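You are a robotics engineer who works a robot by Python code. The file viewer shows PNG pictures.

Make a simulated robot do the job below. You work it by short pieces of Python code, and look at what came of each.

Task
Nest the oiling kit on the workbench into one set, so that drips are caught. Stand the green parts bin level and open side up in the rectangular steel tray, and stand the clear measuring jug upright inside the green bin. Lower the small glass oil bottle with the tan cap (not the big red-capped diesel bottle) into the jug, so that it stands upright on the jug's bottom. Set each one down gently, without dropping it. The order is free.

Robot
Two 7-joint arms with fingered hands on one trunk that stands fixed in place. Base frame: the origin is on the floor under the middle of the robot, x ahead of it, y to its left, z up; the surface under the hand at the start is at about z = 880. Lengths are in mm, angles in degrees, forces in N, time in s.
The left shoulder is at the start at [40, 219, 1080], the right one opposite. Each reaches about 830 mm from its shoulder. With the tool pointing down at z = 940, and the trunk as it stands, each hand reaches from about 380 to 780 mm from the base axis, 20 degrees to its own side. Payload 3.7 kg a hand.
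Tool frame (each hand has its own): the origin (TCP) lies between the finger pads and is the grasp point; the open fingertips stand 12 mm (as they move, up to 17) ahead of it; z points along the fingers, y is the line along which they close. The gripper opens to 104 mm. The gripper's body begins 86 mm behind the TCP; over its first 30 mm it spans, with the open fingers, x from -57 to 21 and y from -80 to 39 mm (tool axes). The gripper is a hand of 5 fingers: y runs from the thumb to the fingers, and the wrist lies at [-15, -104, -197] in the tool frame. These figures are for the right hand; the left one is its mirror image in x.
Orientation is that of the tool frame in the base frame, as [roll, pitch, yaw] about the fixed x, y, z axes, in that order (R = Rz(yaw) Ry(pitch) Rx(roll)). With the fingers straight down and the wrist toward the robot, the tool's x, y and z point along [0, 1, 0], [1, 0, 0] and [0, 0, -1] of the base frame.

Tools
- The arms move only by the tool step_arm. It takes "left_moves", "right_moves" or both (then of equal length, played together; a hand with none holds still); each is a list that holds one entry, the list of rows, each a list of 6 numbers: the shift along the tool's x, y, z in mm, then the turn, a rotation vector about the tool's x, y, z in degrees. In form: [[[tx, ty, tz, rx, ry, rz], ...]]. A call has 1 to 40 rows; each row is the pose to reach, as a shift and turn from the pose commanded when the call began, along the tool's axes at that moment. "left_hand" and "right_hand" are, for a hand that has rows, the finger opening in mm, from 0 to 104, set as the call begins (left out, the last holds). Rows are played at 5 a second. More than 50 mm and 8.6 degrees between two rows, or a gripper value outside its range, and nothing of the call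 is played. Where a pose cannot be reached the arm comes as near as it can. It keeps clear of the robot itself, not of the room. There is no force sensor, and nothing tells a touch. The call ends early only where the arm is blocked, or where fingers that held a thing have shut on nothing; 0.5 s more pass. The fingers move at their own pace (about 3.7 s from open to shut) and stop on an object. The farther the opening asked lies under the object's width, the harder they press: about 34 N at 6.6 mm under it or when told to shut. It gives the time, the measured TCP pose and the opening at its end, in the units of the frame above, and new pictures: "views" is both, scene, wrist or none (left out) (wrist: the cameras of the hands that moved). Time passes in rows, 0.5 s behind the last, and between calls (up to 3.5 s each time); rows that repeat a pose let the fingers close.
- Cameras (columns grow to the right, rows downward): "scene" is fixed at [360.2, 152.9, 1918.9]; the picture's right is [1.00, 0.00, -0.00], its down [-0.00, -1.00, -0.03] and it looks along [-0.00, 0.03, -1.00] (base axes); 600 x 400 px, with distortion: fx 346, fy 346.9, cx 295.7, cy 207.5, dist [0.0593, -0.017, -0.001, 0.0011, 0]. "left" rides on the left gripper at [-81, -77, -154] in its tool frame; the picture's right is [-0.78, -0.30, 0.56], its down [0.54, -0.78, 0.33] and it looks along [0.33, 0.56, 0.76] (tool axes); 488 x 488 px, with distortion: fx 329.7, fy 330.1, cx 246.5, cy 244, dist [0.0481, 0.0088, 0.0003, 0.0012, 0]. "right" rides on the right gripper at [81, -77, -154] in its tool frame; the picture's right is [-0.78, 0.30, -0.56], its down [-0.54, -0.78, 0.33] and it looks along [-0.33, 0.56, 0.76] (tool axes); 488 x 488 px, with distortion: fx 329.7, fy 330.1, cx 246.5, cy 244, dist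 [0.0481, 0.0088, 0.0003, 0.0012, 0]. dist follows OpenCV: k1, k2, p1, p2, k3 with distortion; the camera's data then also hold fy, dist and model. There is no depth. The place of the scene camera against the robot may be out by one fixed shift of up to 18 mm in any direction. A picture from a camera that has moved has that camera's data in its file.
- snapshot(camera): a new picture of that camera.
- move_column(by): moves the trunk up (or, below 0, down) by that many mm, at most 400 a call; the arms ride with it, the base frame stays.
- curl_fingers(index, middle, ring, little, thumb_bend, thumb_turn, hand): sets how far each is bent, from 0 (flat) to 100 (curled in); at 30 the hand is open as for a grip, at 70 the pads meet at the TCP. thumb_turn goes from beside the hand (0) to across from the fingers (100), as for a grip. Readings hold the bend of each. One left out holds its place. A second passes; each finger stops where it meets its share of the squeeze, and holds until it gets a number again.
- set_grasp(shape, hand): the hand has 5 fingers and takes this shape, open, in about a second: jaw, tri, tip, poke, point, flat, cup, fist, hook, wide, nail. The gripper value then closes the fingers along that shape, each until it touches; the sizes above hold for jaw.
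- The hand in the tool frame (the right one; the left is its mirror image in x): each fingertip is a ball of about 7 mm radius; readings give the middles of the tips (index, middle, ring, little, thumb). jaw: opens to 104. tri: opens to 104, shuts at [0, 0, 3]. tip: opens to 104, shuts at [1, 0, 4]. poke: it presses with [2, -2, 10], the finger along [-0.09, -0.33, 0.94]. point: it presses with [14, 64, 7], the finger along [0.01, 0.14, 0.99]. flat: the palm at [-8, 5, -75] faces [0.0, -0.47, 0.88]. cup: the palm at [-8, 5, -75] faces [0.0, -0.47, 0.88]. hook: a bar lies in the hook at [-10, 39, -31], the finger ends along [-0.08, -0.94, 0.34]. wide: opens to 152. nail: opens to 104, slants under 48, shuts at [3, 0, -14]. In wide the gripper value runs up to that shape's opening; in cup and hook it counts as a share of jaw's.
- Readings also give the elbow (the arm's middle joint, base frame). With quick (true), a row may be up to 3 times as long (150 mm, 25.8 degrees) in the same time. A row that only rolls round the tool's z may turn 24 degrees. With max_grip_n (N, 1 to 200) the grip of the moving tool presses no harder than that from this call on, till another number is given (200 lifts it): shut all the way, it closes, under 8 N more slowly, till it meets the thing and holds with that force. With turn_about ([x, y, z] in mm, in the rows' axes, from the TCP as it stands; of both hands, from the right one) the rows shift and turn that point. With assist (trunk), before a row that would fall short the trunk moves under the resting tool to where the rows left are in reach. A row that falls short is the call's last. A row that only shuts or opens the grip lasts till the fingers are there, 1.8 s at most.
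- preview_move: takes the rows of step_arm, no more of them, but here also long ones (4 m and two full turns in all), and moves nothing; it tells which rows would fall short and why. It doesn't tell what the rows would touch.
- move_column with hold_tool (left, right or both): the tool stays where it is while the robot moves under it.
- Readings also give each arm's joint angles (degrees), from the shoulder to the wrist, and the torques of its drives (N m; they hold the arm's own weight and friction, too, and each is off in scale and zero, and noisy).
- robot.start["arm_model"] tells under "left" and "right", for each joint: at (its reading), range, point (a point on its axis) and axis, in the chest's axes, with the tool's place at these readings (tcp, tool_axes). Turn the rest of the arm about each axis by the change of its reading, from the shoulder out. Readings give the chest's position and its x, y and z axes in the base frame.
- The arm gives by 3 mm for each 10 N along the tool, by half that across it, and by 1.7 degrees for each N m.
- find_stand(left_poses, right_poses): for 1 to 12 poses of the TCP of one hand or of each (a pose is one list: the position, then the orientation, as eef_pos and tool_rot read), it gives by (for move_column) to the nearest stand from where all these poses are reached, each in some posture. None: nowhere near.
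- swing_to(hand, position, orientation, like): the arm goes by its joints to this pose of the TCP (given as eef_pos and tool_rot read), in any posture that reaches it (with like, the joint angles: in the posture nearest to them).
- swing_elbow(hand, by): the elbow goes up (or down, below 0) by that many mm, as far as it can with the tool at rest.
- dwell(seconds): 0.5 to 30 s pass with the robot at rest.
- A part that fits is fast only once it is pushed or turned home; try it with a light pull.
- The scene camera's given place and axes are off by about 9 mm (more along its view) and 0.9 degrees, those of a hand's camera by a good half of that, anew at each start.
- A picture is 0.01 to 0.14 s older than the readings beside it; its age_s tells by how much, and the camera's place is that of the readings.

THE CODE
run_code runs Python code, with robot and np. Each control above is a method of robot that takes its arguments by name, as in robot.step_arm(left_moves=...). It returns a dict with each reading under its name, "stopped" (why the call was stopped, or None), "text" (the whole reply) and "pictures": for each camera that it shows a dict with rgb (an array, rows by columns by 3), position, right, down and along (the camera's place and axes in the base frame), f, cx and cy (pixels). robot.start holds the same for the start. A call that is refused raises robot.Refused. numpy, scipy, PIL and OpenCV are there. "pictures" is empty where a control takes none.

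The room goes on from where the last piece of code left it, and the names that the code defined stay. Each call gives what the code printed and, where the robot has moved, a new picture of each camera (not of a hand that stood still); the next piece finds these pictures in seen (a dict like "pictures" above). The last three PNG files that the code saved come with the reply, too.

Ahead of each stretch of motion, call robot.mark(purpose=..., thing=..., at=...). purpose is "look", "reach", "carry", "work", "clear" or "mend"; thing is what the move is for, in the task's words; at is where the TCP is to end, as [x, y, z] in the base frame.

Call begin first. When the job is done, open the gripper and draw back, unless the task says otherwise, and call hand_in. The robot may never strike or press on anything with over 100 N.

Request:
begin()

```text
The code runs in /workdir/runs/start0.
t: 0.0
left_eef_pos: [376.0, 462.0, 1147.6]
left_tool_rot: [-179.9, 0.1, 90.0]
left_grip_width: 103.6
left_shape: jaw
left_bend: [30.0, 30.0, 30.0, 30.0, 30.0, 97.0]
left_fingertips: [[-5.8, 58.4, 3.2], [10.5, 58.7, 3.9], [27.9, 60.0, -0.6], [43.2, 56.8, -18.7], [0.0, -58.2, 1.7]]
left_joint angles: [7.9, 103.3, 32.3, 96.9, 101.7, -91.1, 13.7]
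left_joint torques: [8.58, 10.54, 4.93, -0.82, -0.11, 0.27, 0.15]
left_elbow: [46.0, 524.2, 1165.3]
right_eef_pos: [563.9, 20.5, 1116.0]
right_tool_rot: [179.9, 0.0, 89.9]
right_grip_width: 103.9
right_shape: jaw
right_bend: [30.0, 30.0, 30.0, 30.0, 30.0, 97.0]
right_fingertips: [[6.5, 57.4, 1.9], [-10.5, 59.6, 4.4], [-28.5, 58.8, 0.2], [-42.7, 57.1, -19.5], [0.5, -59.0, 2.1]]
right_joint angles: [110.9, 6.5, -75.7, 68.0, -109.5, 95.0, -121.3]
right_joint torques: [17.92, 2.08, 4.85, -0.23, -0.49, -0.31, 0.08]
right_elbow: [335.8, -236.1, 1198.8]
trunk travel left (down, up): [-317.0, 154.0]
chest position: [0.7, 3.3, 1079.2]
chest axes: [[1.0, 0.0, -0.0013], [0.0, 1.0, -0.0022], [0.0013, 0.0022, 1.0]]
at 0 s; pictures: scene, right, left
```

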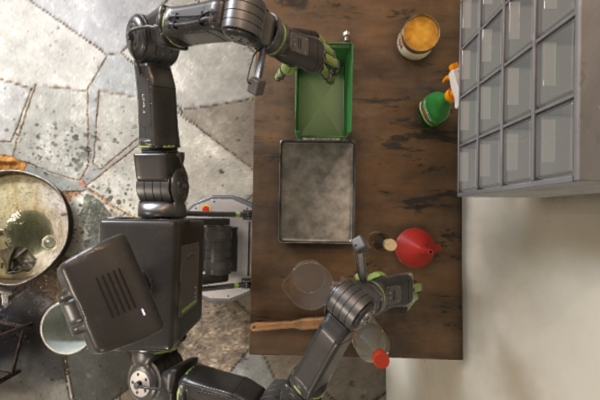

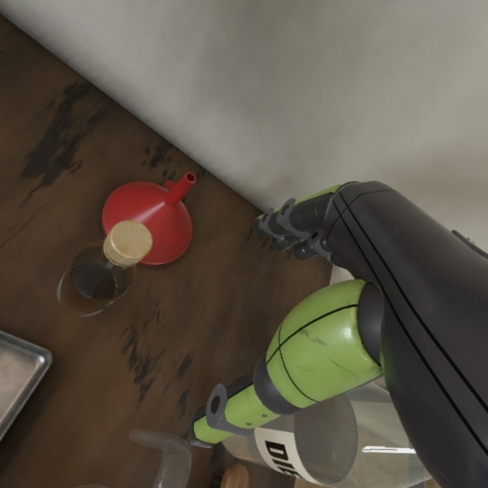

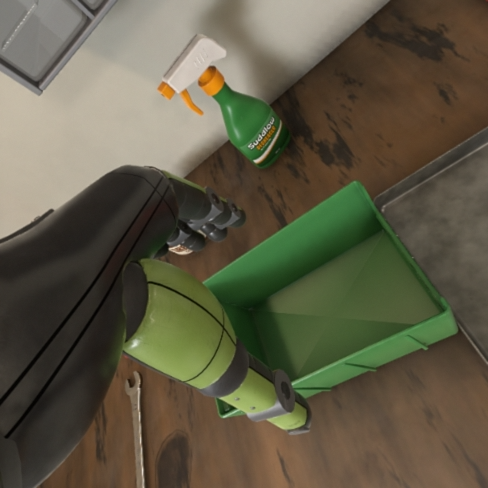

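```python
from PIL import Image
import cv2, json
S=robot.start
print(S.keys())
for k,p in S['pictures'].items():
    print(k,{a:b for a,b in p.items() if a!='rgb'})
print(S['arm_model'])
def up(img,box,s,name):
    x0,y0,x1,y1=box
    im=Image.fromarray(img[y0:y1,x0:x1]).resize(((x1-x0)*s,(y1-y0)*s),Image.BICUBIC)
    im.save(name)
P=S['pictures']
up(P['scene']['rgb'],(240,0,480,200),5,'a.png')
up(P['scene']['rgb'],(240,190,480,390),5,'b.png')
up(P['right']['rgb'],(0,0,488,488),2,'c.png')
```

```text
dict_keys(['stopped', 'text', 't', 'left_eef_pos', 'left_tool_rot', 'left_grip_width', 'left_shape', 'left_bend', 'left_fingertips', 'left_joint angles', 'left_joint torques', 'left_elbow', 'right_eef_pos', 'right_tool_rot', 'right_grip_width', 'right_shape', 'right_bend', 'right_fingertips', 'right_joint angles', 'right_joint torques', 'right_elbow', 'trunk travel left (down, up)', 'chest position', 'chest axes', 'pictures', 'arm_model'])
scene {'position': array([ 360.2,  152.9, 1918.9]), 'right': array([ 1.    ,  0.    , -0.0043]), 'down': array([-1.000e-04, -9.996e-01, -2.800e-02]), 'along': array([-0.0043,  0.028 , -0.9996]), 'f': 346.0, 'cx': 295.7, 'cy': 207.5, 'fy': 346.9, 'dist': array([ 0.0593, -0.017 , -0.001 ,  0.0011,  0.    ]), 'model': 'radial', 'age_s': 0.082}
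right {'position': array([ 487.1,  102.7, 1270.2]), 'right': array([ 0.2961, -0.776 ,  0.557 ]), 'down': array([-0.777 , -0.5348, -0.3321]), 'along': array([ 0.5556, -0.3344, -0.7612]), 'f': 329.7, 'cx': 246.5, 'cy': 244.0, 'fy': 330.1, 'dist': array([0.0481, 0.0088, 0.0003, 0.0012, 0.    ]), 'model': 'radial', 'age_s': 0.039}
left {'position': array([ 300.8,  382.3, 1301.8]), 'right': array([-0.2973, -0.7765, -0.5556]), 'down': array([-0.7765,  0.5352, -0.3325]), 'along': array([ 0.5555,  0.3325, -0.7621]), 'f': 329.7, 'cx': 246.5, 'cy': 244.0, 'fy': 330.1, 'dist': array([0.0481, 0.0088, 0.0003, 0.0012, 0.    ]), 'model': 'radial', 'age_s': 0.044}
{'left': {'at': [7.88, 103.25, 32.34, 96.85, 101.73, -91.11, 13.7], 'range': [[-66.0, 170.0], [-23.0, 147.0], [-147.0, 147.0], [2.0, 144.0], [-164.0, 164.0], [-115.0, 115.0], [-172.0, 172.0]], 'point': [[38.6, 148.2, 1.0], [38.6, 216.7, 1.1], [35.6, 309.3, 22.9], [43.9, 522.9, 86.5], [116.6, 519.5, 148.8], [268.5, 471.8, 268.4], [301.6, 472.0, 224.5]], 'axis': [[0.0, -1.0, -0.0022], [0.9904, -0.0003, 0.1384], [0.0317, -0.9729, -0.2292], [0.6436, 0.1954, -0.74], [-0.763, 0.2392, -0.6005], [-0.1893, -0.971, -0.1462], [-0.6031, -0.0025, 0.7976]], 'slides': [False, False, False, False, False, False, False], 'tcp': [373.2, 457.5, 71.2], 'tool_axes': [[0.0004, 1.0, 0.0035], [1.0, -0.0004, 0.0016], [0.0016, 0.0035, -1.0]]}, 'right': {'at': [110.91, 6.55, -75.73, 67.97, -109.52, 94.97, -121.34], 'range': [[-66.0, 170.0], [-23.0, 147.0], [-147.0, 147.0], [2.0, 144.0], [-164.0, 164.0], [-115.0, 115.0], [-172.0, 172.0]], 'point': [[38.6, -153.0, 0.3], [38.6, -221.5, 0.1], [126.9, -232.5, 34.0], [333.2, -238.7, 118.4], [384.1, -168.5, 159.0], [456.2, 0.5, 235.8], [489.4, 0.6, 191.9]], 'axis': [[0.0, -1.0, -0.0022], [0.3581, 0.0021, -0.9337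], [0.9276, -0.1149, 0.3556], [-0.3733, -0.2469, 0.8942], [0.3618, 0.8489, 0.3854], [-0.6804, 0.523, -0.5133], [0.6036, 0.0027, -0.7973]], 'slides': [False, False, False, False, False, False, False], 'tcp': [561.1, 16.2, 38.8], 'tool_axes': [[0.0011, 1.0, 0.0042], [1.0, -0.0011, 0.0022], [0.0022, 0.0042, -1.0]]}}
at 0 s; pictures: a.png, b.png, c.png
```

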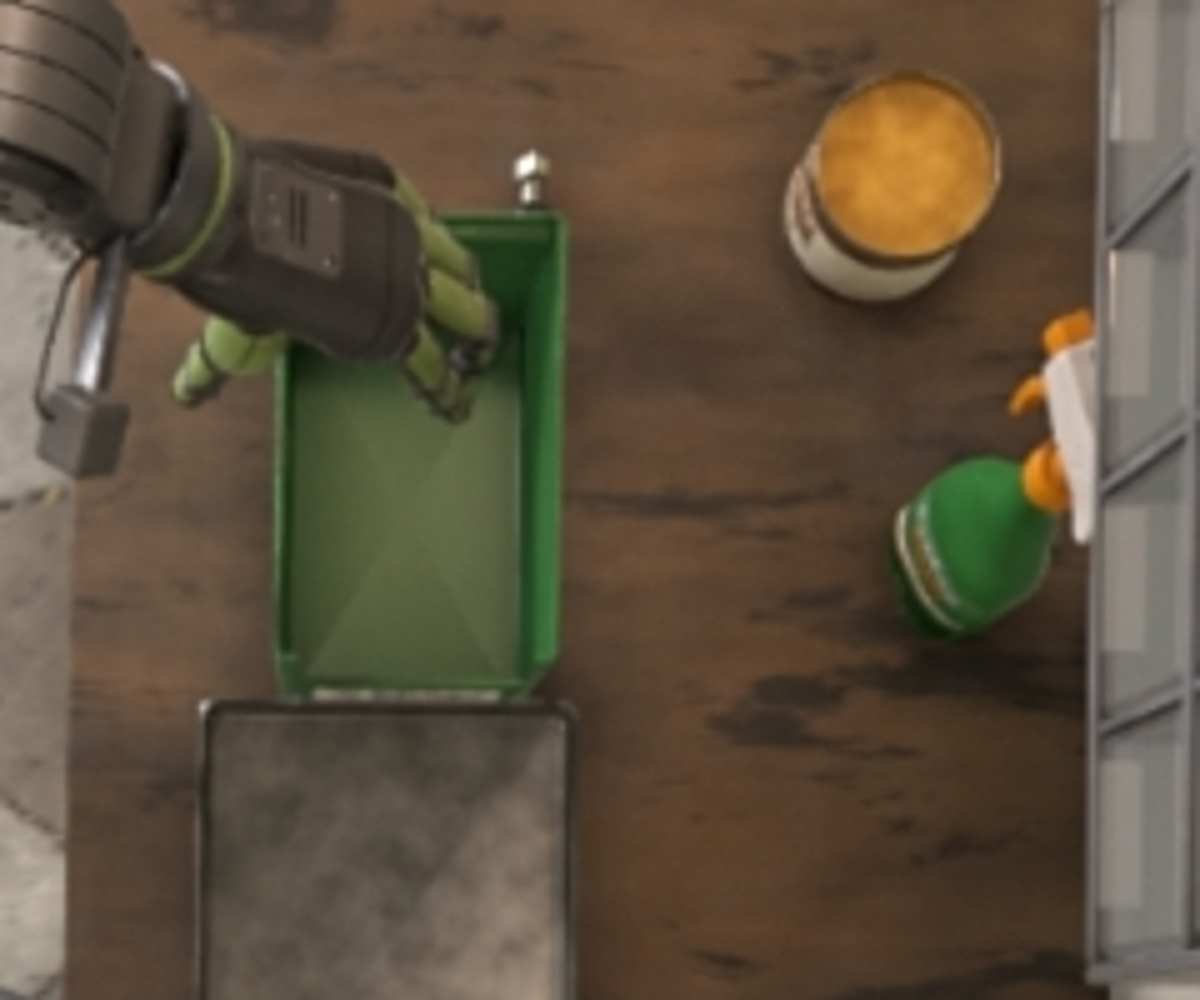

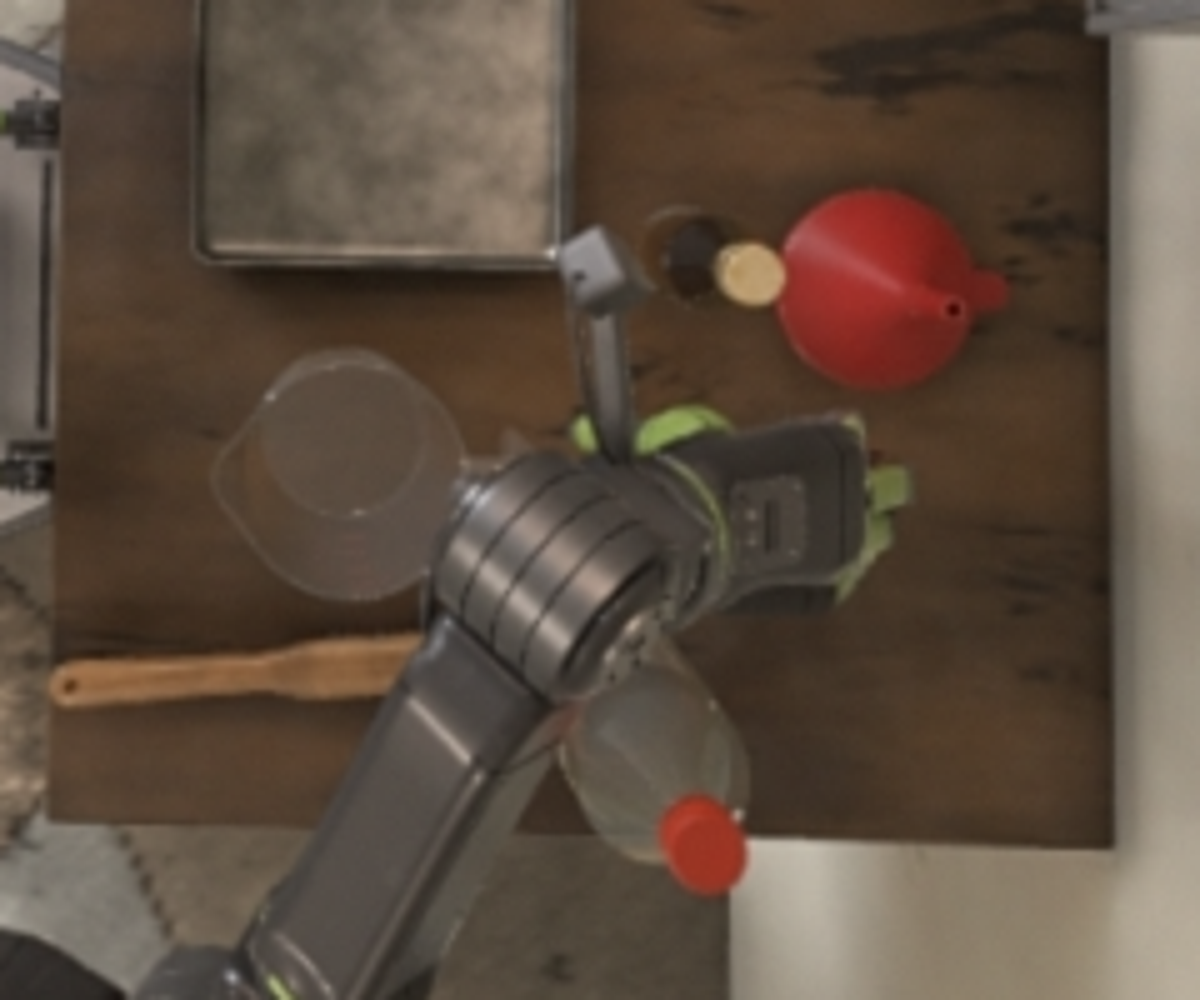

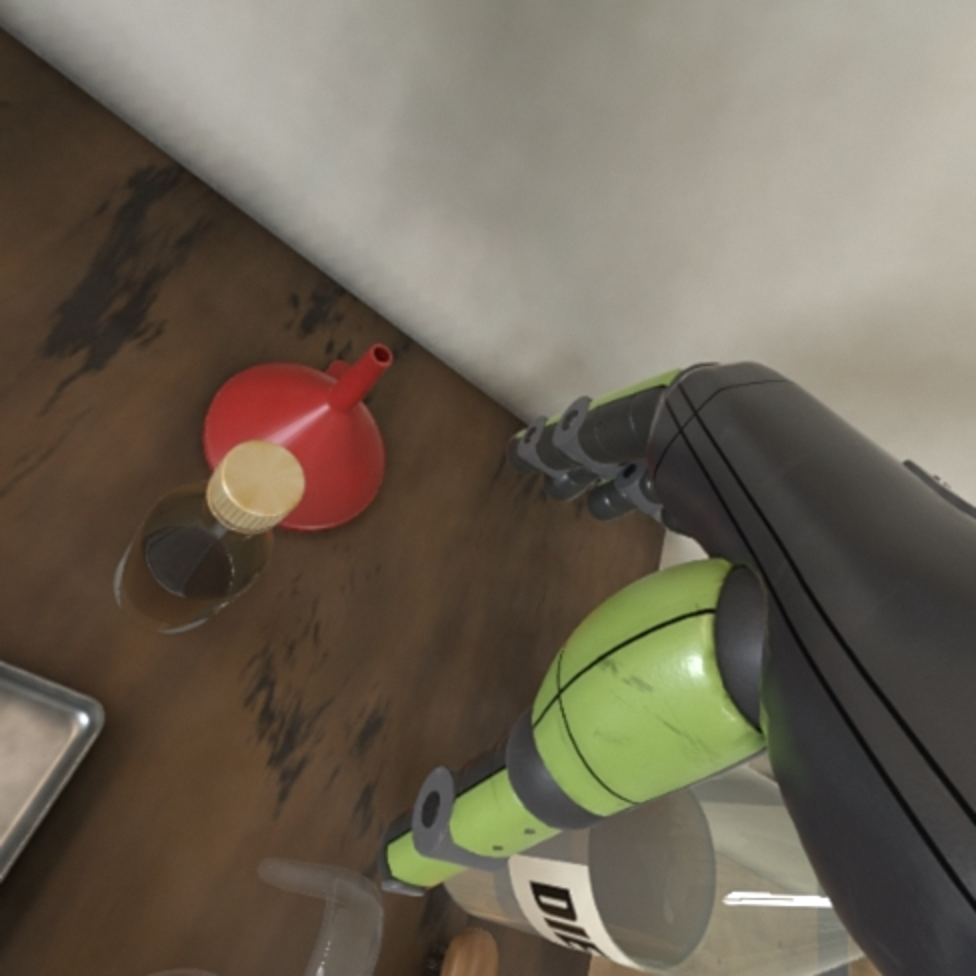

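```python
from scipy.spatial.transform import Rotation as Rot, Slerp
def KD(p):
    return np.array([[p['f'],0,p['cx']],[0,p['fy'],p['cy']],[0,0,1.]]),np.array(p['dist'],float)
def Rc(p): return np.array([p['right'],p['down'],p['along']],float).T
def ray(p,u,v):
    K,D=KD(p)
    n=cv2.undistortPoints(np.array([[[u,v]]],float),K,D)[0,0]
    d=Rc(p)@np.array([n[0],n[1],1]); return np.array(p['position'],float),d/np.linalg.norm(d)
def onz(p,u,v,z):
    o,d=ray(p,u,v); return o+d*(z-o[2])/d[2]
def proj(p,X):
    X=np.atleast_2d(np.array(X,float)); K,D=KD(p)
    c=(X-p['position'])@Rc(p)
    return cv2.projectPoints(c,np.zeros(3),np.zeros(3),K,D)[0][:,0]
def tri(*obs):
    A=np.zeros((3,3));b=np.zeros(3);rs=[]
    for p,u,v in obs:
        o,d=ray(p,u,v);M=np.eye(3)-np.outer(d,d);A+=M;b+=M@o;rs.append((o,M))
    X=np.linalg.solve(A,b)
    return X.round(1),[round(float(np.linalg.norm(M@(X-o))),1) for o,M in rs]
def avg(cam,n=6):
    ps=[robot.snapshot(camera=cam)['pictures'][cam] for i in range(n)]
    p=dict(ps[-1]);p['rgb']=np.mean([q['rgb'].astype(float) for q in ps],0).round().astype(np.uint8);return p
from PIL import ImageDraw
def upg(img,box,s,name,step=10,gain=1.0,lines=None,pts=None):
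    x0,y0,x1,y1=box
    a=np.clip(img[y0:y1,x0:x1].astype(float)*gain,0,255).astype(np.uint8)
    im=Image.fromarray(a).resize(((x1-x0)*s,(y1-y0)*s),Image.BICUBIC)
    d=ImageDraw.Draw(im)
    f=lambda u,v:((u-x0+.5)*s,(v-y0+.5)*s)
    for u in range(-(-x0//step)*step,x1,step):
        X=f(u,0)[0]; d.line([(X,0),(X,8)],fill=(255,255,0)); d.text((X-8,9),str(u),fill=(255,255,0))
    for v in range(-(-y0//step)*step,y1,step):
        Y=f(0,v)[1]; d.line([(0,Y),(8,Y)],fill=(255,255,0)); d.text((10,Y-5),str(v),fill=(255,255,0))
    for L in lines or []:
        d.line([f(*q) for q in L],fill=(0,255,255),width=1)
    for q in pts if pts is not None else []:
        X,Y=f(*q); d.ellipse([X-2,Y-2,X+2,Y+2],outline=(255,0,255))
    im.save(name)
r=robot.snapshot(camera='scene');print(r.keys(), r.get('t'))
P0={k:avg(k,4) for k in ['scene','left','right']}
upg(P0['left']['rgb'],(188,120,488,460),4,'a.png',20,1.3)
upg(P0['scene']['rgb'],(270,220,410,340),9,'b.png',10,1.7)
upg(P0['scene']['rgb'],(270,25,380,155),9,'c.png',10,1.5)
```

```text
dict_keys(['stopped', 'text', 'taken', 'pictures']) None
at 0 s; pictures: a.png, b.png, c.png
```

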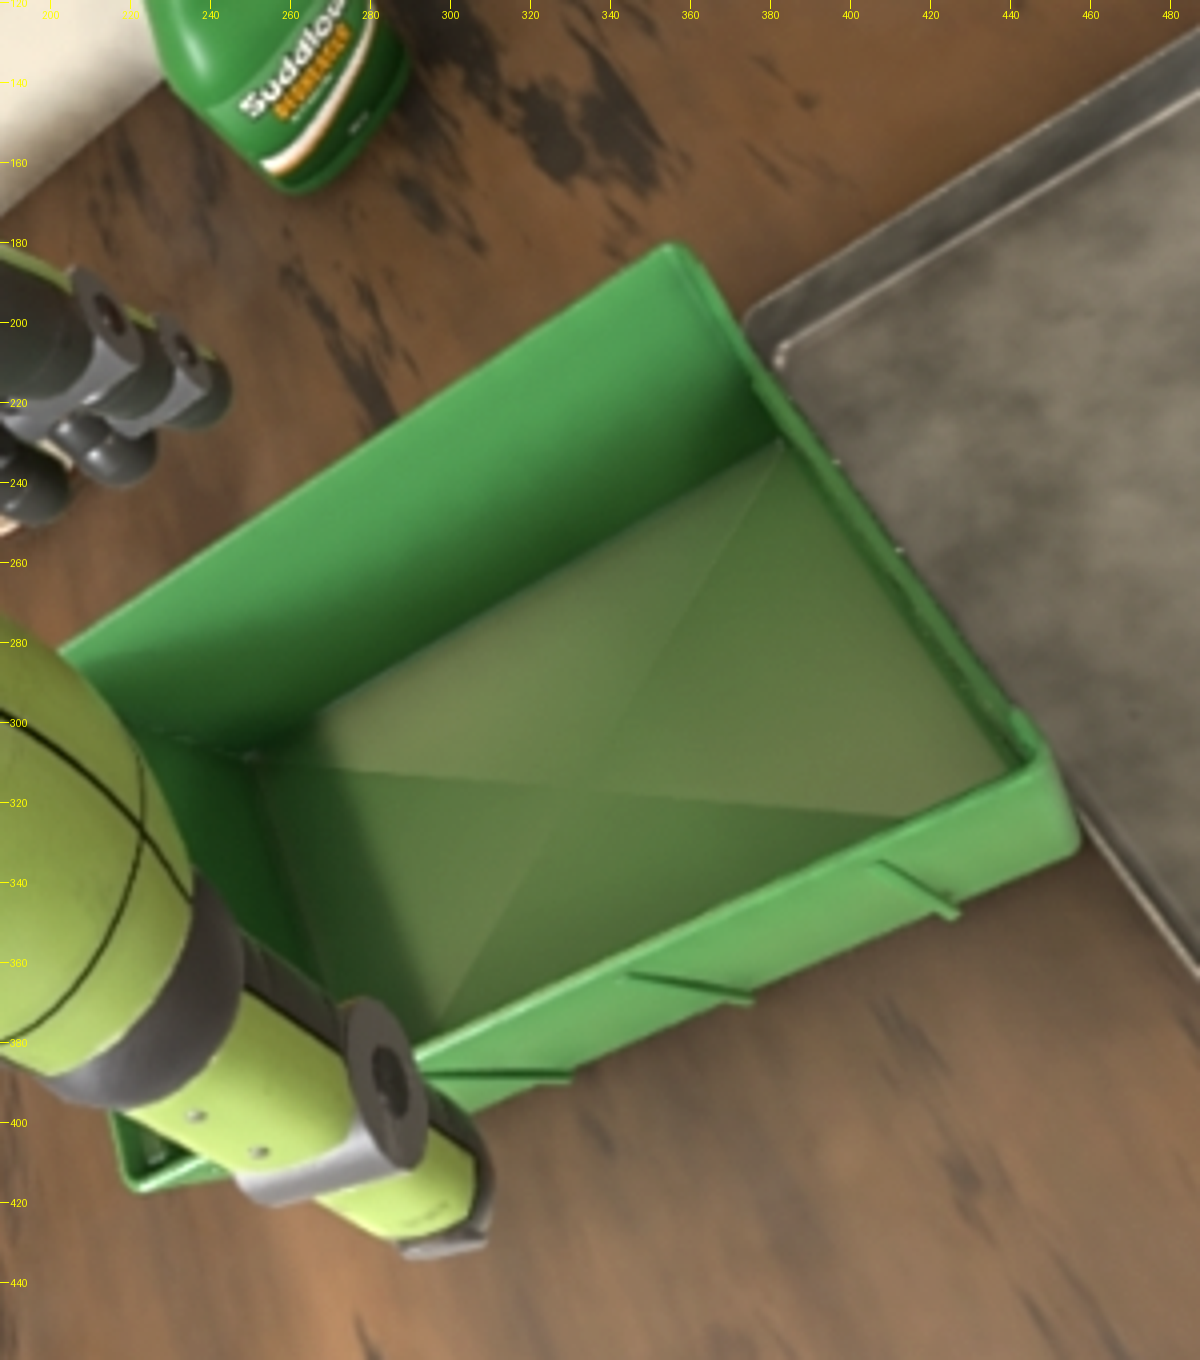

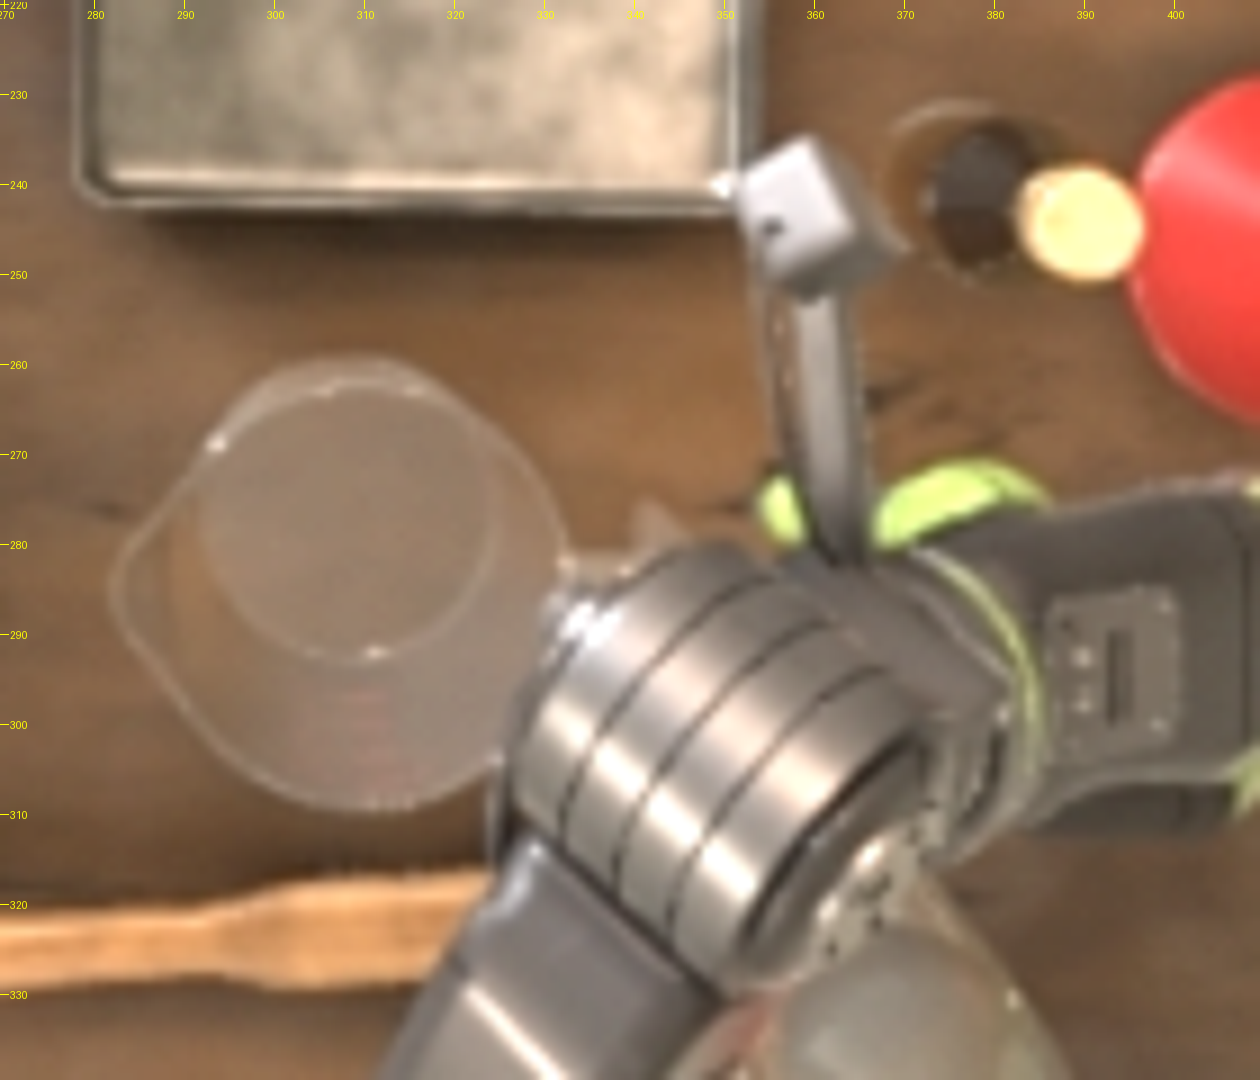

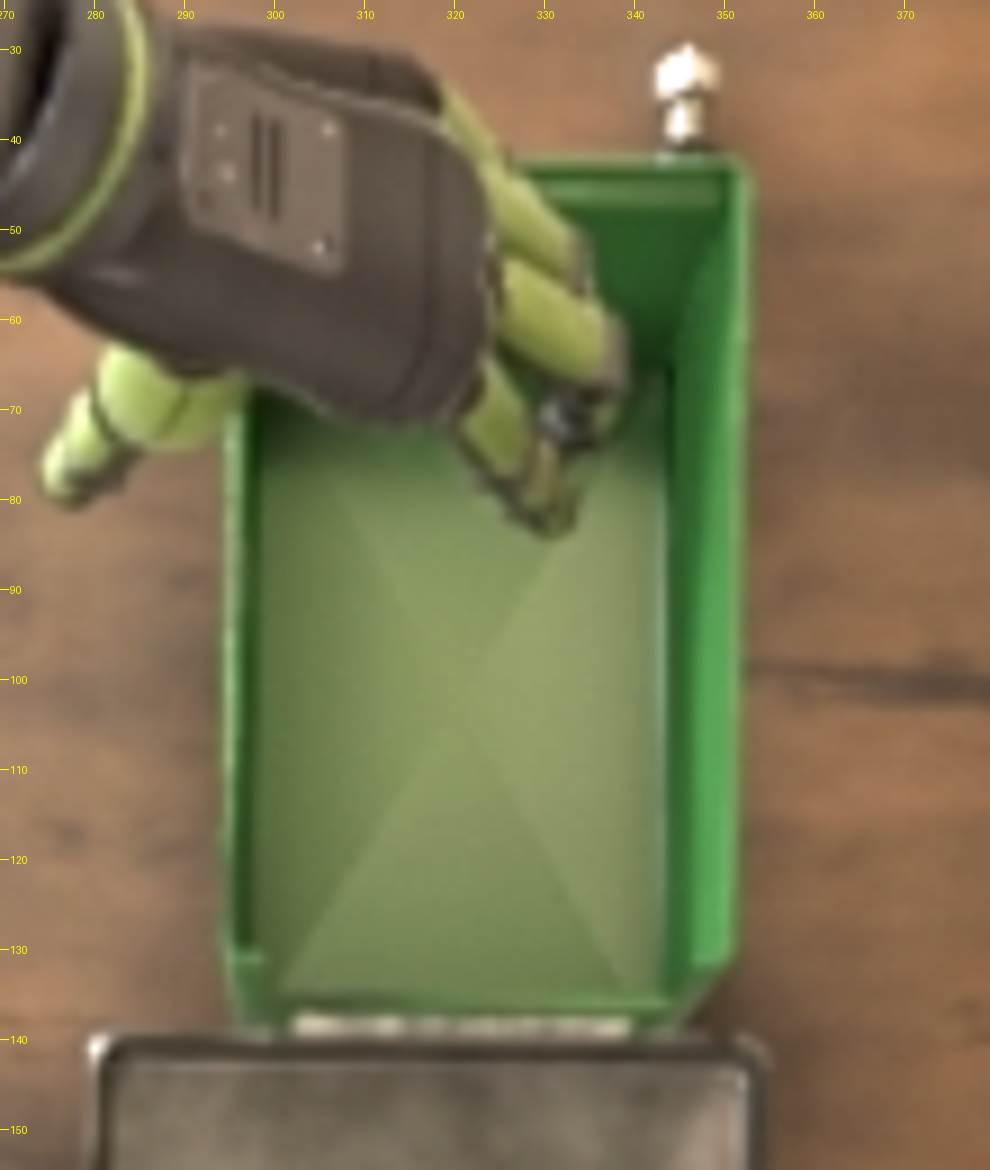

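```python
s,l,r_=P0['scene'],P0['left'],P0['right']
pairsL={'far front top':((356,181),(351,131.5)),'near front top':((447.5,307),(294.3,130.5)),'bot far back':((250,309),(344,65)),'centre':((335,317),(321.5,101.5)),'tray corner':((376,197),(354.3,140.7))}
for k,(a,b) in pairsL.items(): print(k,tri((l,*a),(s,*b)), onz(l,*a,882).round(),onz(s,*b,882).round())
pairsR={'cap':((130.5,239.5),(390.3,244.7)),'funnel':((190,177),(430.2,251.3)),'tray':((50,354),(353.5,242.5))}
for k,(a,b) in pairsR.items(): print(k,tri((r_,*a),(s,*b)))
def TR(rd,h): return np.array(rd[h+'_eef_pos'],float),Rot.from_euler('xyz',rd[h+'_tool_rot'],degrees=True).as_matrix()
for h in ['left','right']:
    p,R=TR(S,h); tips=np.array(S[h+'_fingertips'])@R.T+p
    print(h,proj(s,tips).round(1).tolist(),proj(P0[h],tips).round(1).tolist())
upg(P0['right']['rgb'],(0,140,260,488),4,'a.png',20,1.7)
upg(P0['scene']['rgb'],(340,0,480,200),6,'b.png',10,1.7)
upg(P0['left']['rgb'],(0,0,488,488),3,'c.png',20,1.3)
```

```text
far front top (array([ 500.5,  375.6, 1012. ]), [1.7, 1.7]) [589. 371. 882.] [522. 409. 882.]
near front top (array([ 353.5,  374.7, 1036.7]), [1.0, 1.0]) [386. 371. 882.] [351. 413. 882.]
bot far back (array([500.4, 601.6, 885.5]), [4.3, 4.3]) [502. 599. 882.] [500. 608. 882.]
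centre (array([430.1, 489.1, 894.5]), [6.3, 6.3]) [431. 486. 882.] [433. 500. 882.]
tray corner (array([521. , 367.4, 932.7]), [3.6, 3.6]) [548. 362. 882.] [531. 382. 882.]
cap (array([ 588. ,   88.2, 1063.3]), [2.4, 2.4])
funnel (array([ 703.5,   68.7, 1012.4]), [3.4, 3.4])
tray (array([524.4,  83. , 913. ]), [3.3, 3.3])
left [[330.3, 81.5], [330.5, 74.4], [331.3, 65.6], [330.6, 54.9], [278.3, 78.8]] [[232.0, 226.2], [214.3, 239.5], [191.1, 249.4], [156.4, 256.8], [289.1, 420.1]]
right [[411.2, 272.4], [411.9, 279.7], [412.3, 288.0], [414.6, 296.3], [360.0, 274.6]] [[264.1, 226.0], [281.5, 238.6], [304.3, 251.5], [339.9, 255.5], [206.9, 419.3]]
at 0 s; pictures: a.png, b.png, c.png
```

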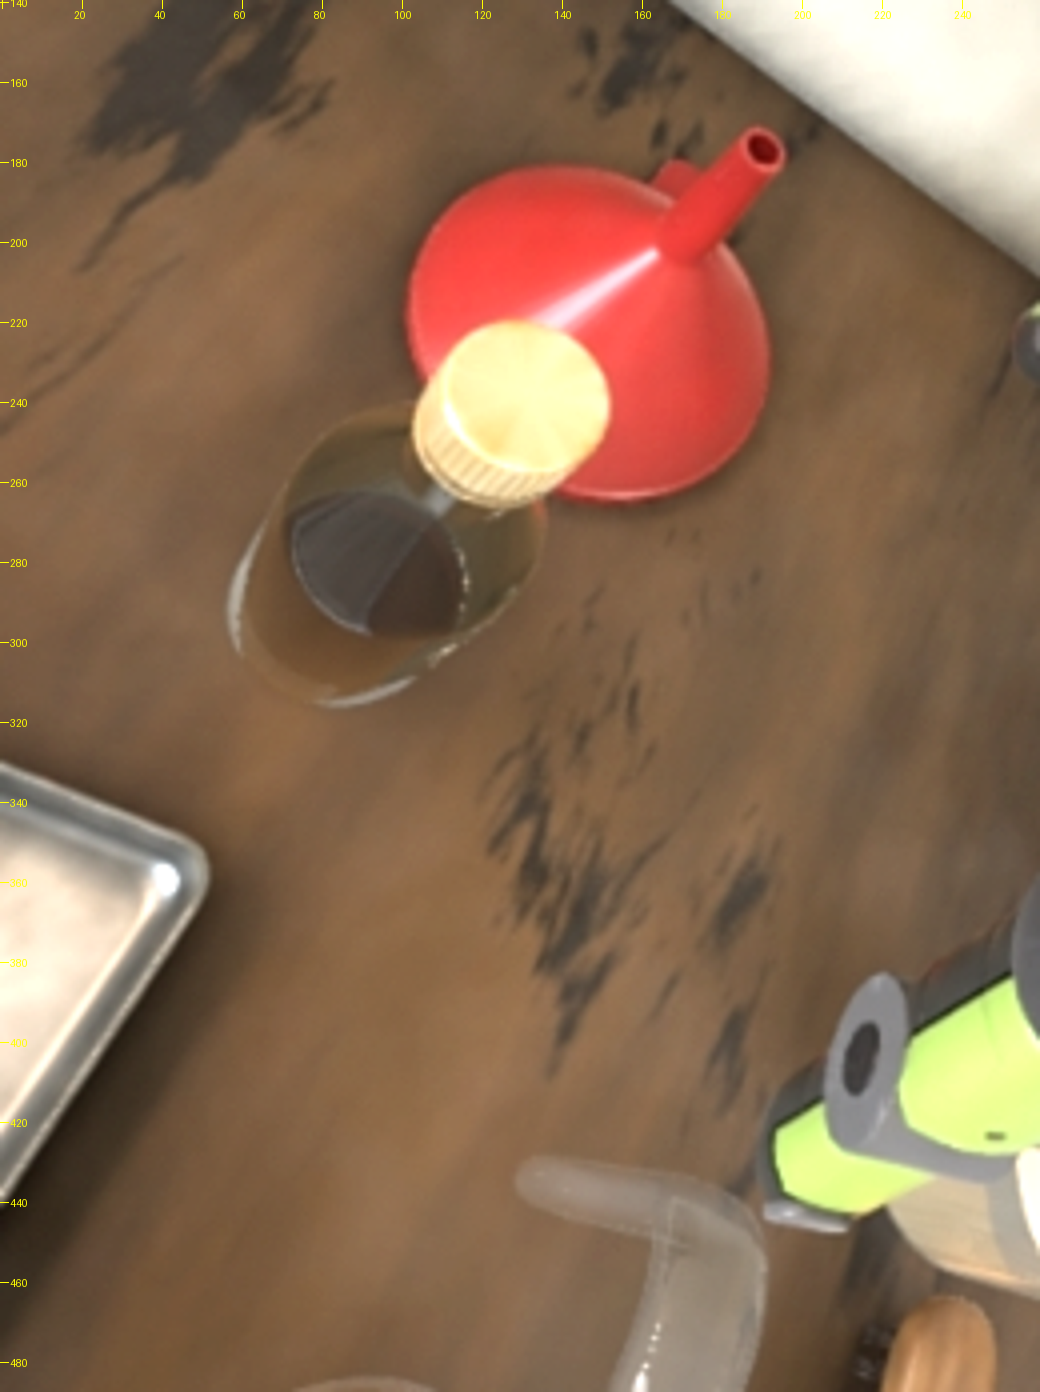

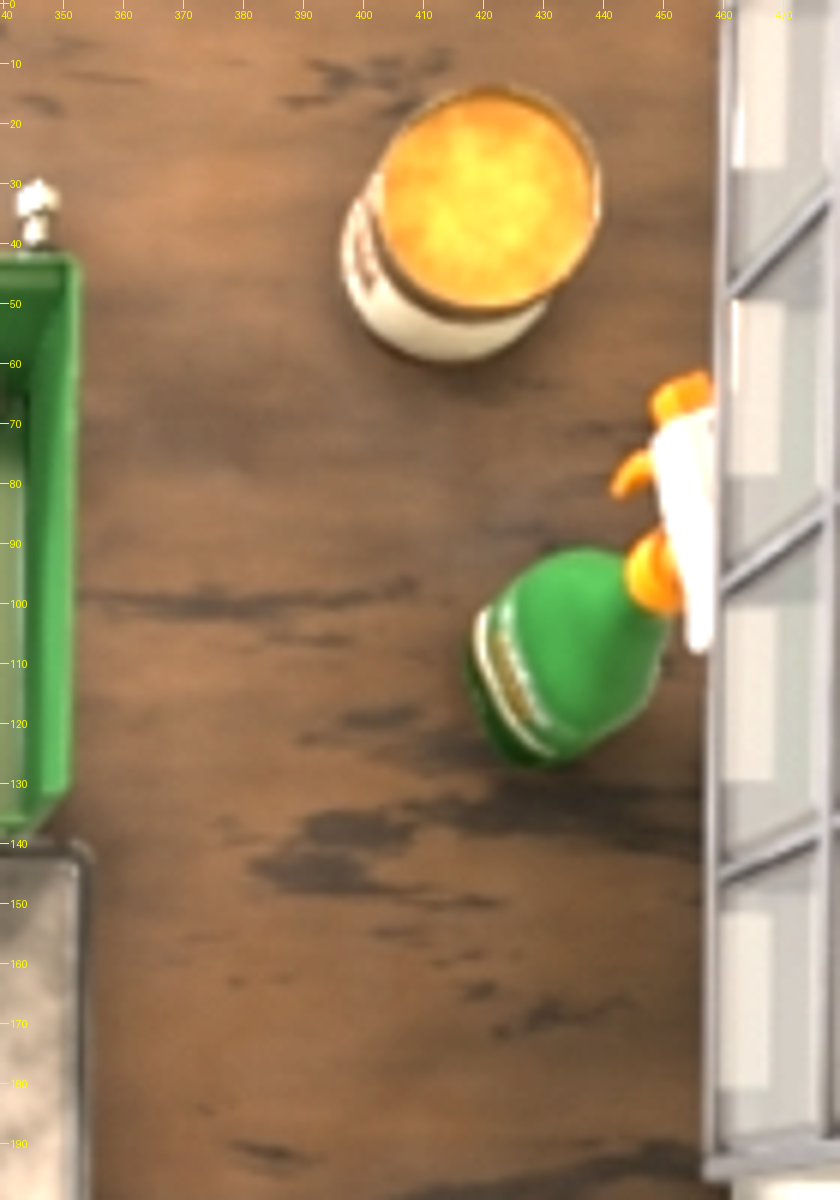

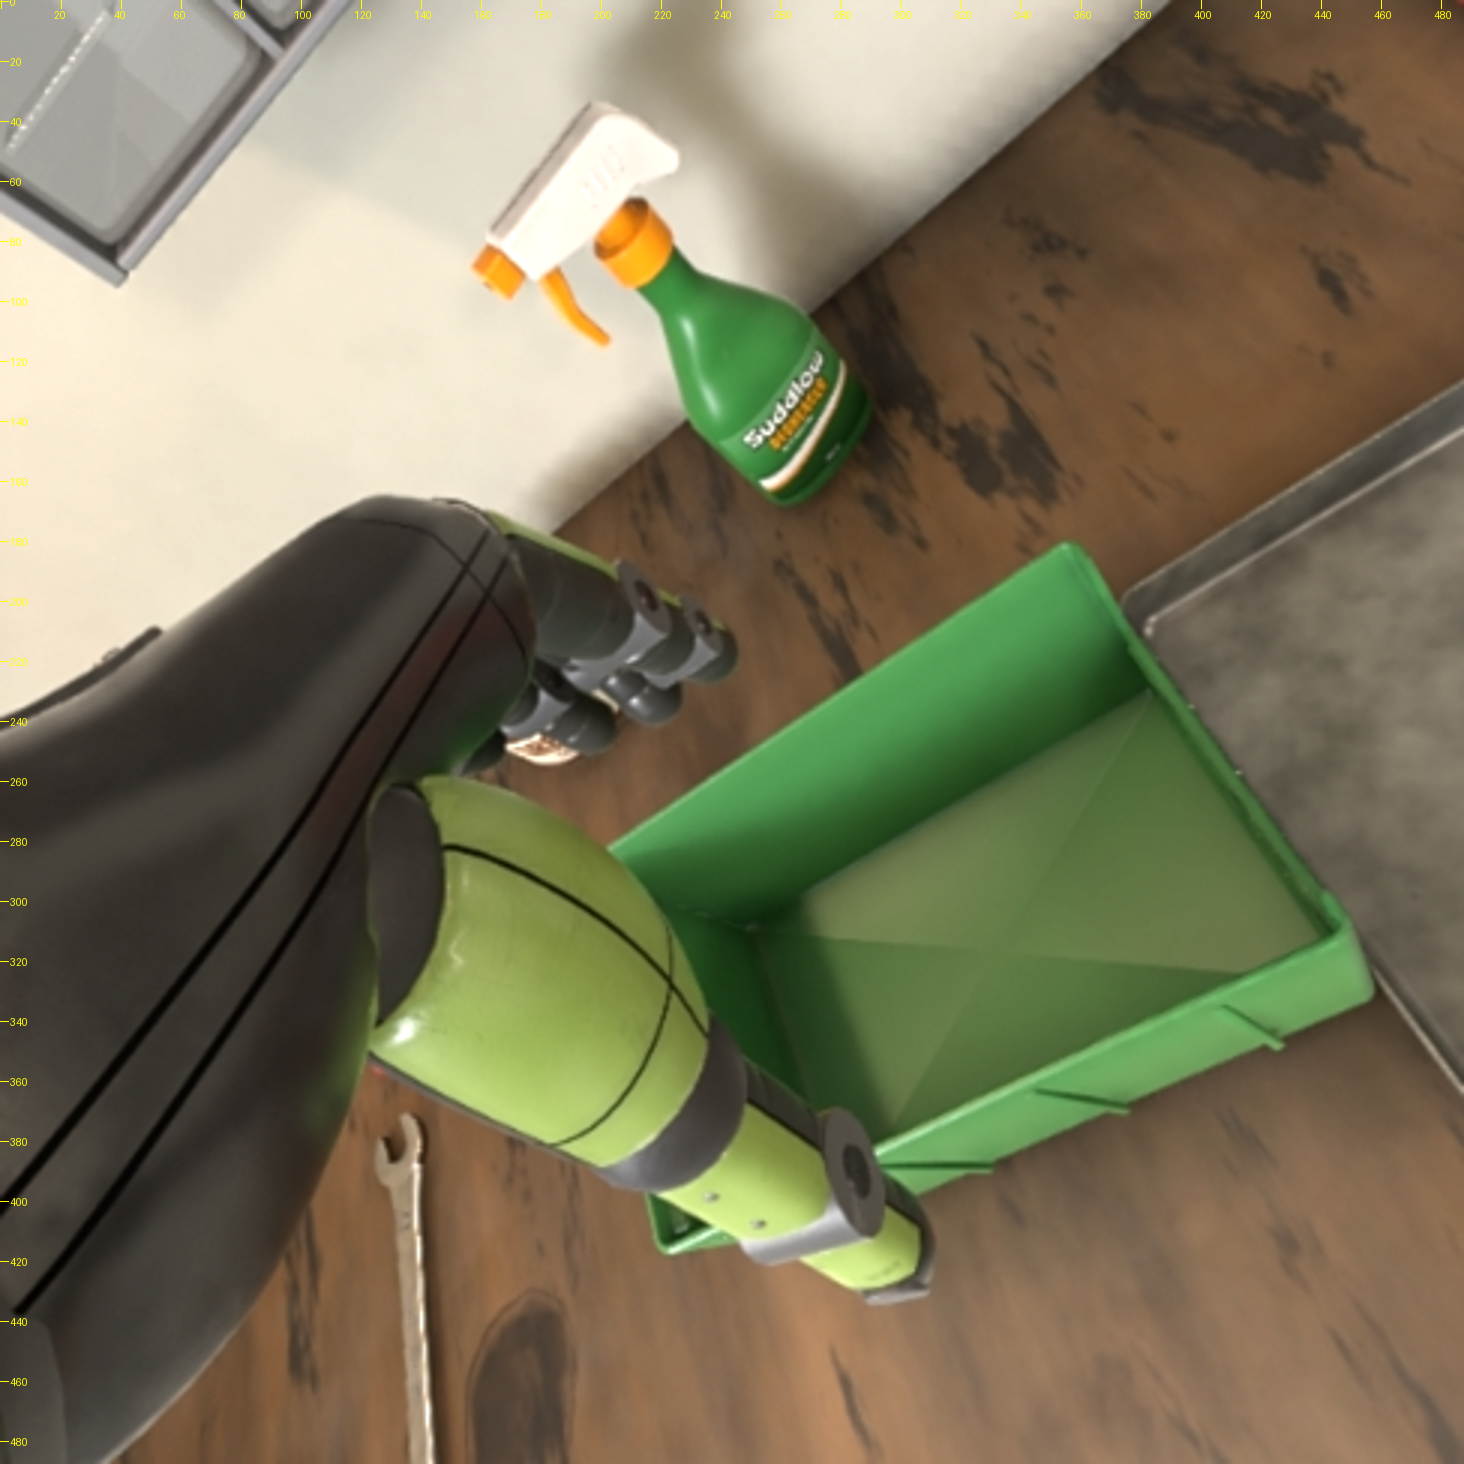

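```python
def ortho(p,z,xr=(200,900),yr=(-300,800),res=1.0):
    xs=np.arange(xr[0],xr[1],res);ys=np.arange(yr[1],yr[0],-res)
    X,Y=np.meshgrid(xs,ys);Pw=np.stack([X,Y,np.full_like(X,z)],-1).reshape(-1,3)
    c=(Pw-p['position'])@Rc(p)
    x=c[:,0]/c[:,2];y=c[:,1]/c[:,2];r2=x*x+y*y;k1,k2,p1,p2,k3=p['dist']
    f=1+k1*r2+k2*r2*r2
    u=p['f']*(x*f+2*p1*x*y+p2*(r2+2*x*x))+p['cx'];v=p['fy']*(y*f+p1*(r2+2*y*y)+2*p2*x*y)+p['cy']
    u[(c[:,2]<=0)|(r2>2)]=-10
    return cv2.remap(p['rgb'],u.reshape(X.shape).astype(np.float32),v.reshape(X.shape).astype(np.float32),cv2.INTER_CUBIC)
O={k:ortho(P0[k],880) for k in P0}
Image.fromarray(np.clip(np.hstack([O['scene'],O['left'],O['right']])*1.6,0,255).astype(np.uint8)).save('a.png')
```

```text
at 0 s; pictures: none, as the robot has not moved
```

View /workdir/runs/start0/a.png

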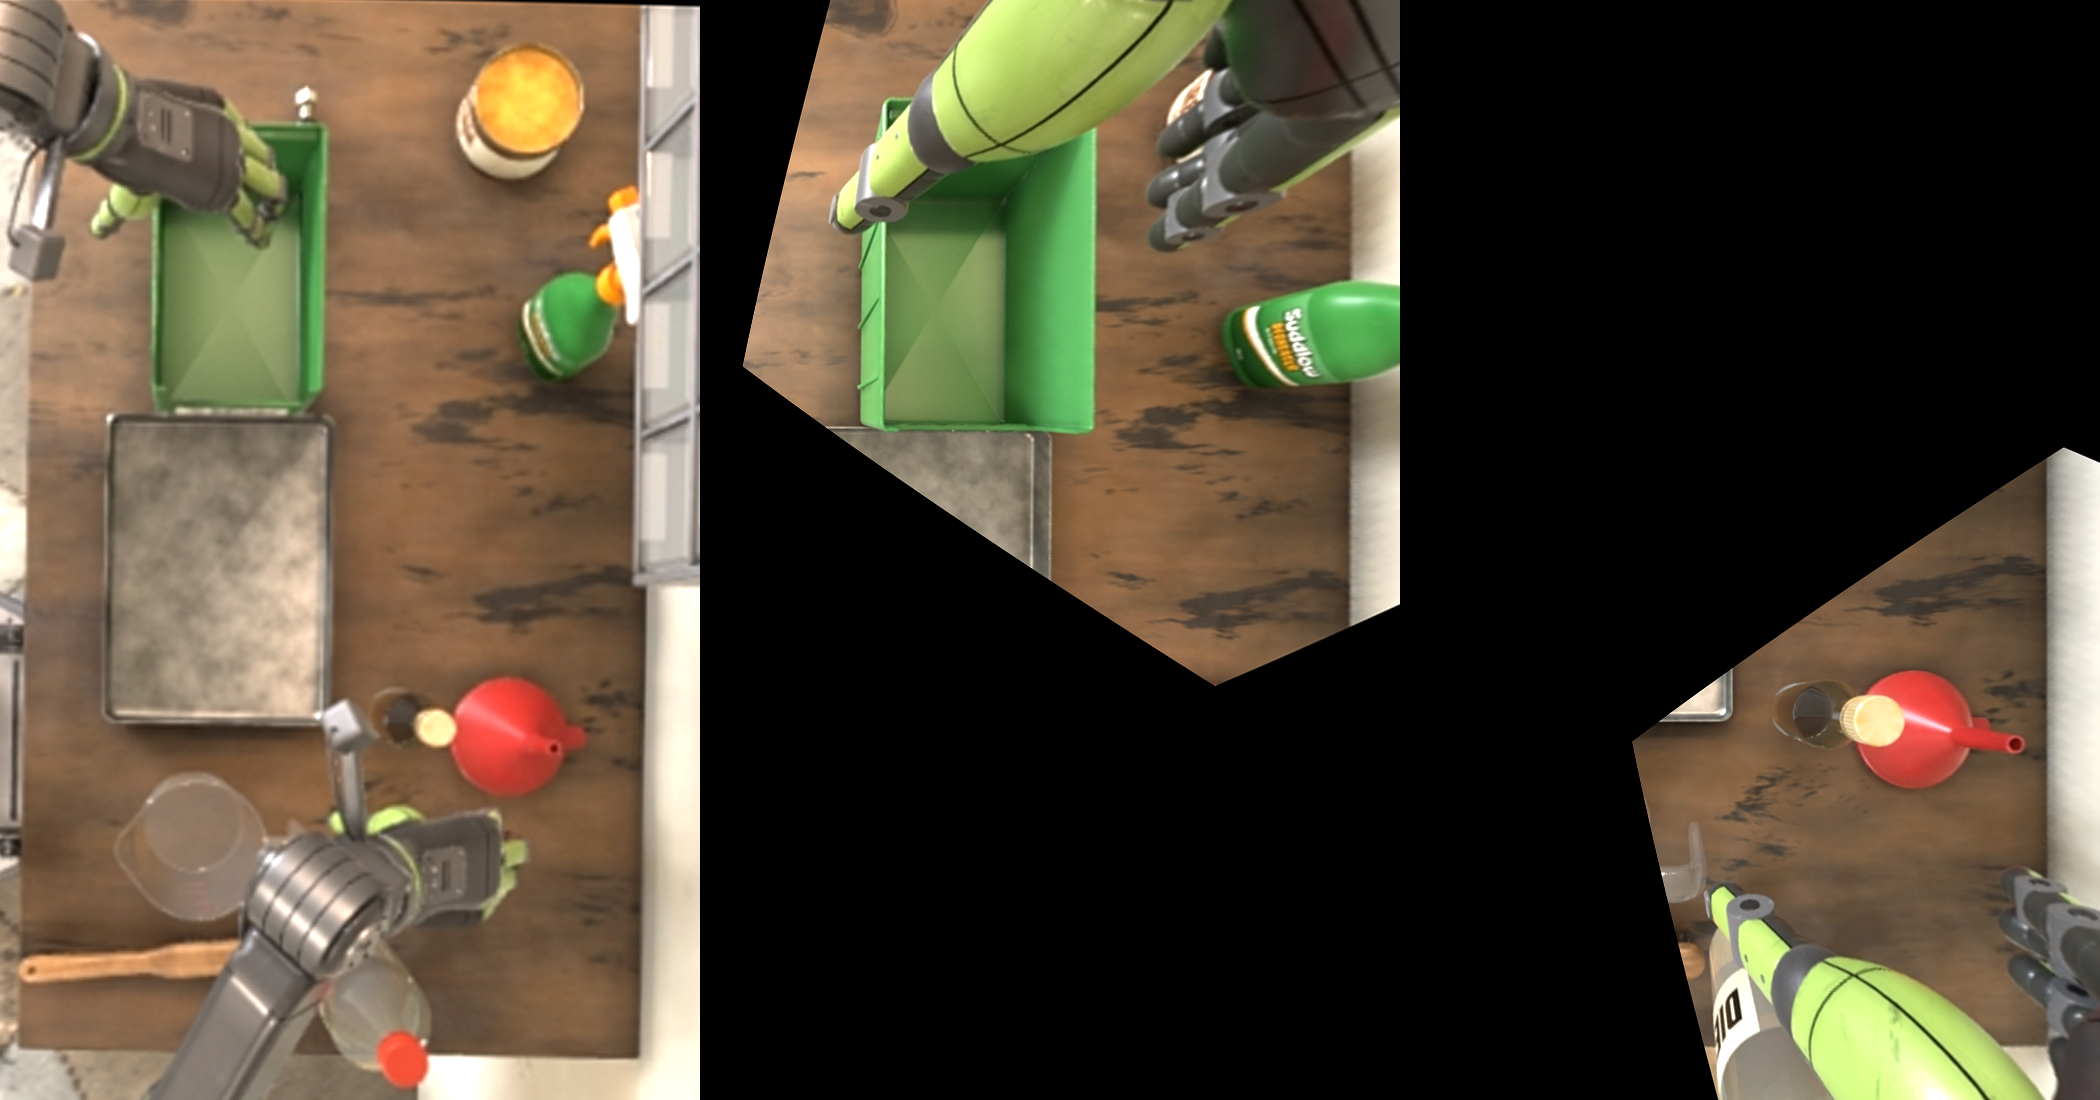

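```python
from scipy.optimize import least_squares
def g(im,sig):
    a=cv2.cvtColor(im,cv2.COLOR_RGB2GRAY).astype(np.float32)
    a=im[...,0].astype(np.float32)
    return cv2.GaussianBlur(a,(0,0),sig)-cv2.GaussianBlur(a,(0,0),10)
def match(pa,pb,xy,sa,sb,h=24,sr=20,z=880):
    x,y=xy;m=h+sr+30
    A=g(ortho(pa,z,(x-m,x+m+1),(y-m-1,y+m)),sa);B=g(ortho(pb,z,(x-m,x+m+1),(y-m-1,y+m)),sb)
    T=A[m-h:m+h+1,m-h:m+h+1];I=B[30:-30,30:-30]
    c=cv2.matchTemplate(I,T,cv2.TM_CCOEFF_NORMED);j,i=np.unravel_index(c.argmax(),c.shape)
    dx,dy=float(i),float(j)
    if 0<i<c.shape[1]-1 and 0<j<c.shape[0]-1:
        dx+=.5*(c[j,i-1]-c[j,i+1])/(c[j,i-1]-2*c[j,i]+c[j,i+1]);dy+=.5*(c[j-1,i]-c[j+1,i])/(c[j-1,i]-2*c[j,i]+c[j+1,i])
    dx-=sr;dy-=sr
    return c.max(),proj(pa,[x,y,z])[0],proj(pb,[x+dx,y-dy,z])[0],(round(dx,1),round(-dy,1))
M=[]
for a,b,pts in [('left','scene',[(650,498),(685,500),(660,440),(655,365),(690,385),(745,295),(765,290),(630,225),(720,190),(790,215),(670,325),(780,375),(680,160),(360,775)]),
                ('right','scene',[(720,205),(790,230),(805,85),(805,30),(675,165)]),
                ('right','left',[(720,205),(790,230),(690,175),(760,215)])]:
    for xy in pts:
        c,ua,ub,d=match(P0[a],P0[b],xy,2.5 if b=='scene' else 1,0.7 if b=='scene' else 1,h=22,sr=18)
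        print(a,b,xy,round(float(c),2),d)
        if c>0.75: M.append((a,ua,b,ub))
```

```text
left scene (650, 498) 0.99 (np.float32(-3.2), np.float32(5.8))
left scene (685, 500) 0.98 (np.float32(-2.9), np.float32(5.7))
left scene (660, 440) 0.98 (np.float32(-3.2), np.float32(5.6))
left scene (655, 365) 0.99 (np.float32(-4.7), np.float32(5.7))
left scene (690, 385) 0.99 (np.float32(-3.8), np.float32(5.4))
left scene (745, 295) 0.99 (np.float32(-4.6), np.float32(4.9))
left scene (765, 290) 0.98 (np.float32(-4.5), np.float32(4.6))
left scene (630, 225) 0.99 (np.float32(-5.7), np.float32(5.9))
left scene (720, 190) 0.98 (np.float32(-6.2), np.float32(5.5))
left scene (790, 215) 0.99 (np.float32(-5.0), np.float32(4.9))
left scene (670, 325) 0.97 (np.float32(-4.0), np.float32(5.5))
left scene (780, 375) 0.99 (np.float32(-4.1), np.float32(4.9))
left scene (680, 160) 0.44 (np.float32(-7.0), np.float32(5.6))
left scene (360, 775) 0.45 (np.float32(-0.6), np.float32(5.8))
right scene (720, 205) 0.99 (np.float32(-1.2), np.float32(-7.2))
right scene (790, 230) 0.99 (np.float32(-1.3), np.float32(-8.8))
right scene (805, 85) 0.68 (np.float32(-4.4), np.float32(-8.1))
right scene (805, 30) 0.58 (np.float32(-15.3), np.float32(-17.0))
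right scene (675, 165) 0.97 (np.float32(-1.6), np.float32(-6.5))
right left (720, 205) 0.99 (np.float32(4.2), np.float32(-12.7))
right left (790, 230) 0.99 (np.float32(3.7), np.float32(-13.6))
right left (690, 175) 0.79 (np.float32(5.4), np.float32(-12.1))
right left (760, 215) 0.99 (np.float32(4.4), np.float32(-13.2))
at 0 s; pictures: none, as the robot has not moved
```

```python
def circ(p,X,r):
    X=np.array(X,float);d=X-p['position'];d/=np.linalg.norm(d);a=np.cross(d,[1,0,0]);a/=np.linalg.norm(a);b=np.cross(d,a)
    t=np.linspace(0,2*np.pi,40);return proj(p,X+r*(np.outer(np.cos(t),a)+np.outer(np.sin(t),b)))
def hcirc(p,c,r):
    t=np.linspace(0,2*np.pi,60);return proj(p,np.array(c,float)+r*np.stack([np.cos(t),np.sin(t),0*t],1))
def tips(rd,h):
    p,R=TR(rd,h); return np.array(rd[h+'_fingertips'])@R.T+p
upg(l['rgb'],(150,190,330,450),5,'a.png',20,1.5,lines=[circ(l,t,7) for t in tips(S,'left')])
upg(r_['rgb'],(170,190,350,450),5,'b.png',20,1.5,lines=[circ(r_,t,7) for t in tips(S,'right')])
Image.fromarray(np.hstack([np.array(Image.open('a.png')),np.array(Image.open('b.png'))])).save('d.png')
upg(s['rgb'],(240,30,350,110),9,'e.png',10,1.5,lines=[circ(s,t,7) for t in tips(S,'left')]+[circ(s,l['position'],4)])
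upg(s['rgb'],(330,225,440,315),9,'f.png',10,1.5,lines=[circ(s,t,7) for t in tips(S,'right')]+[circ(s,r_['position'],4)])
```

```text
at 0 s; pictures: d.png, e.png, f.png
```

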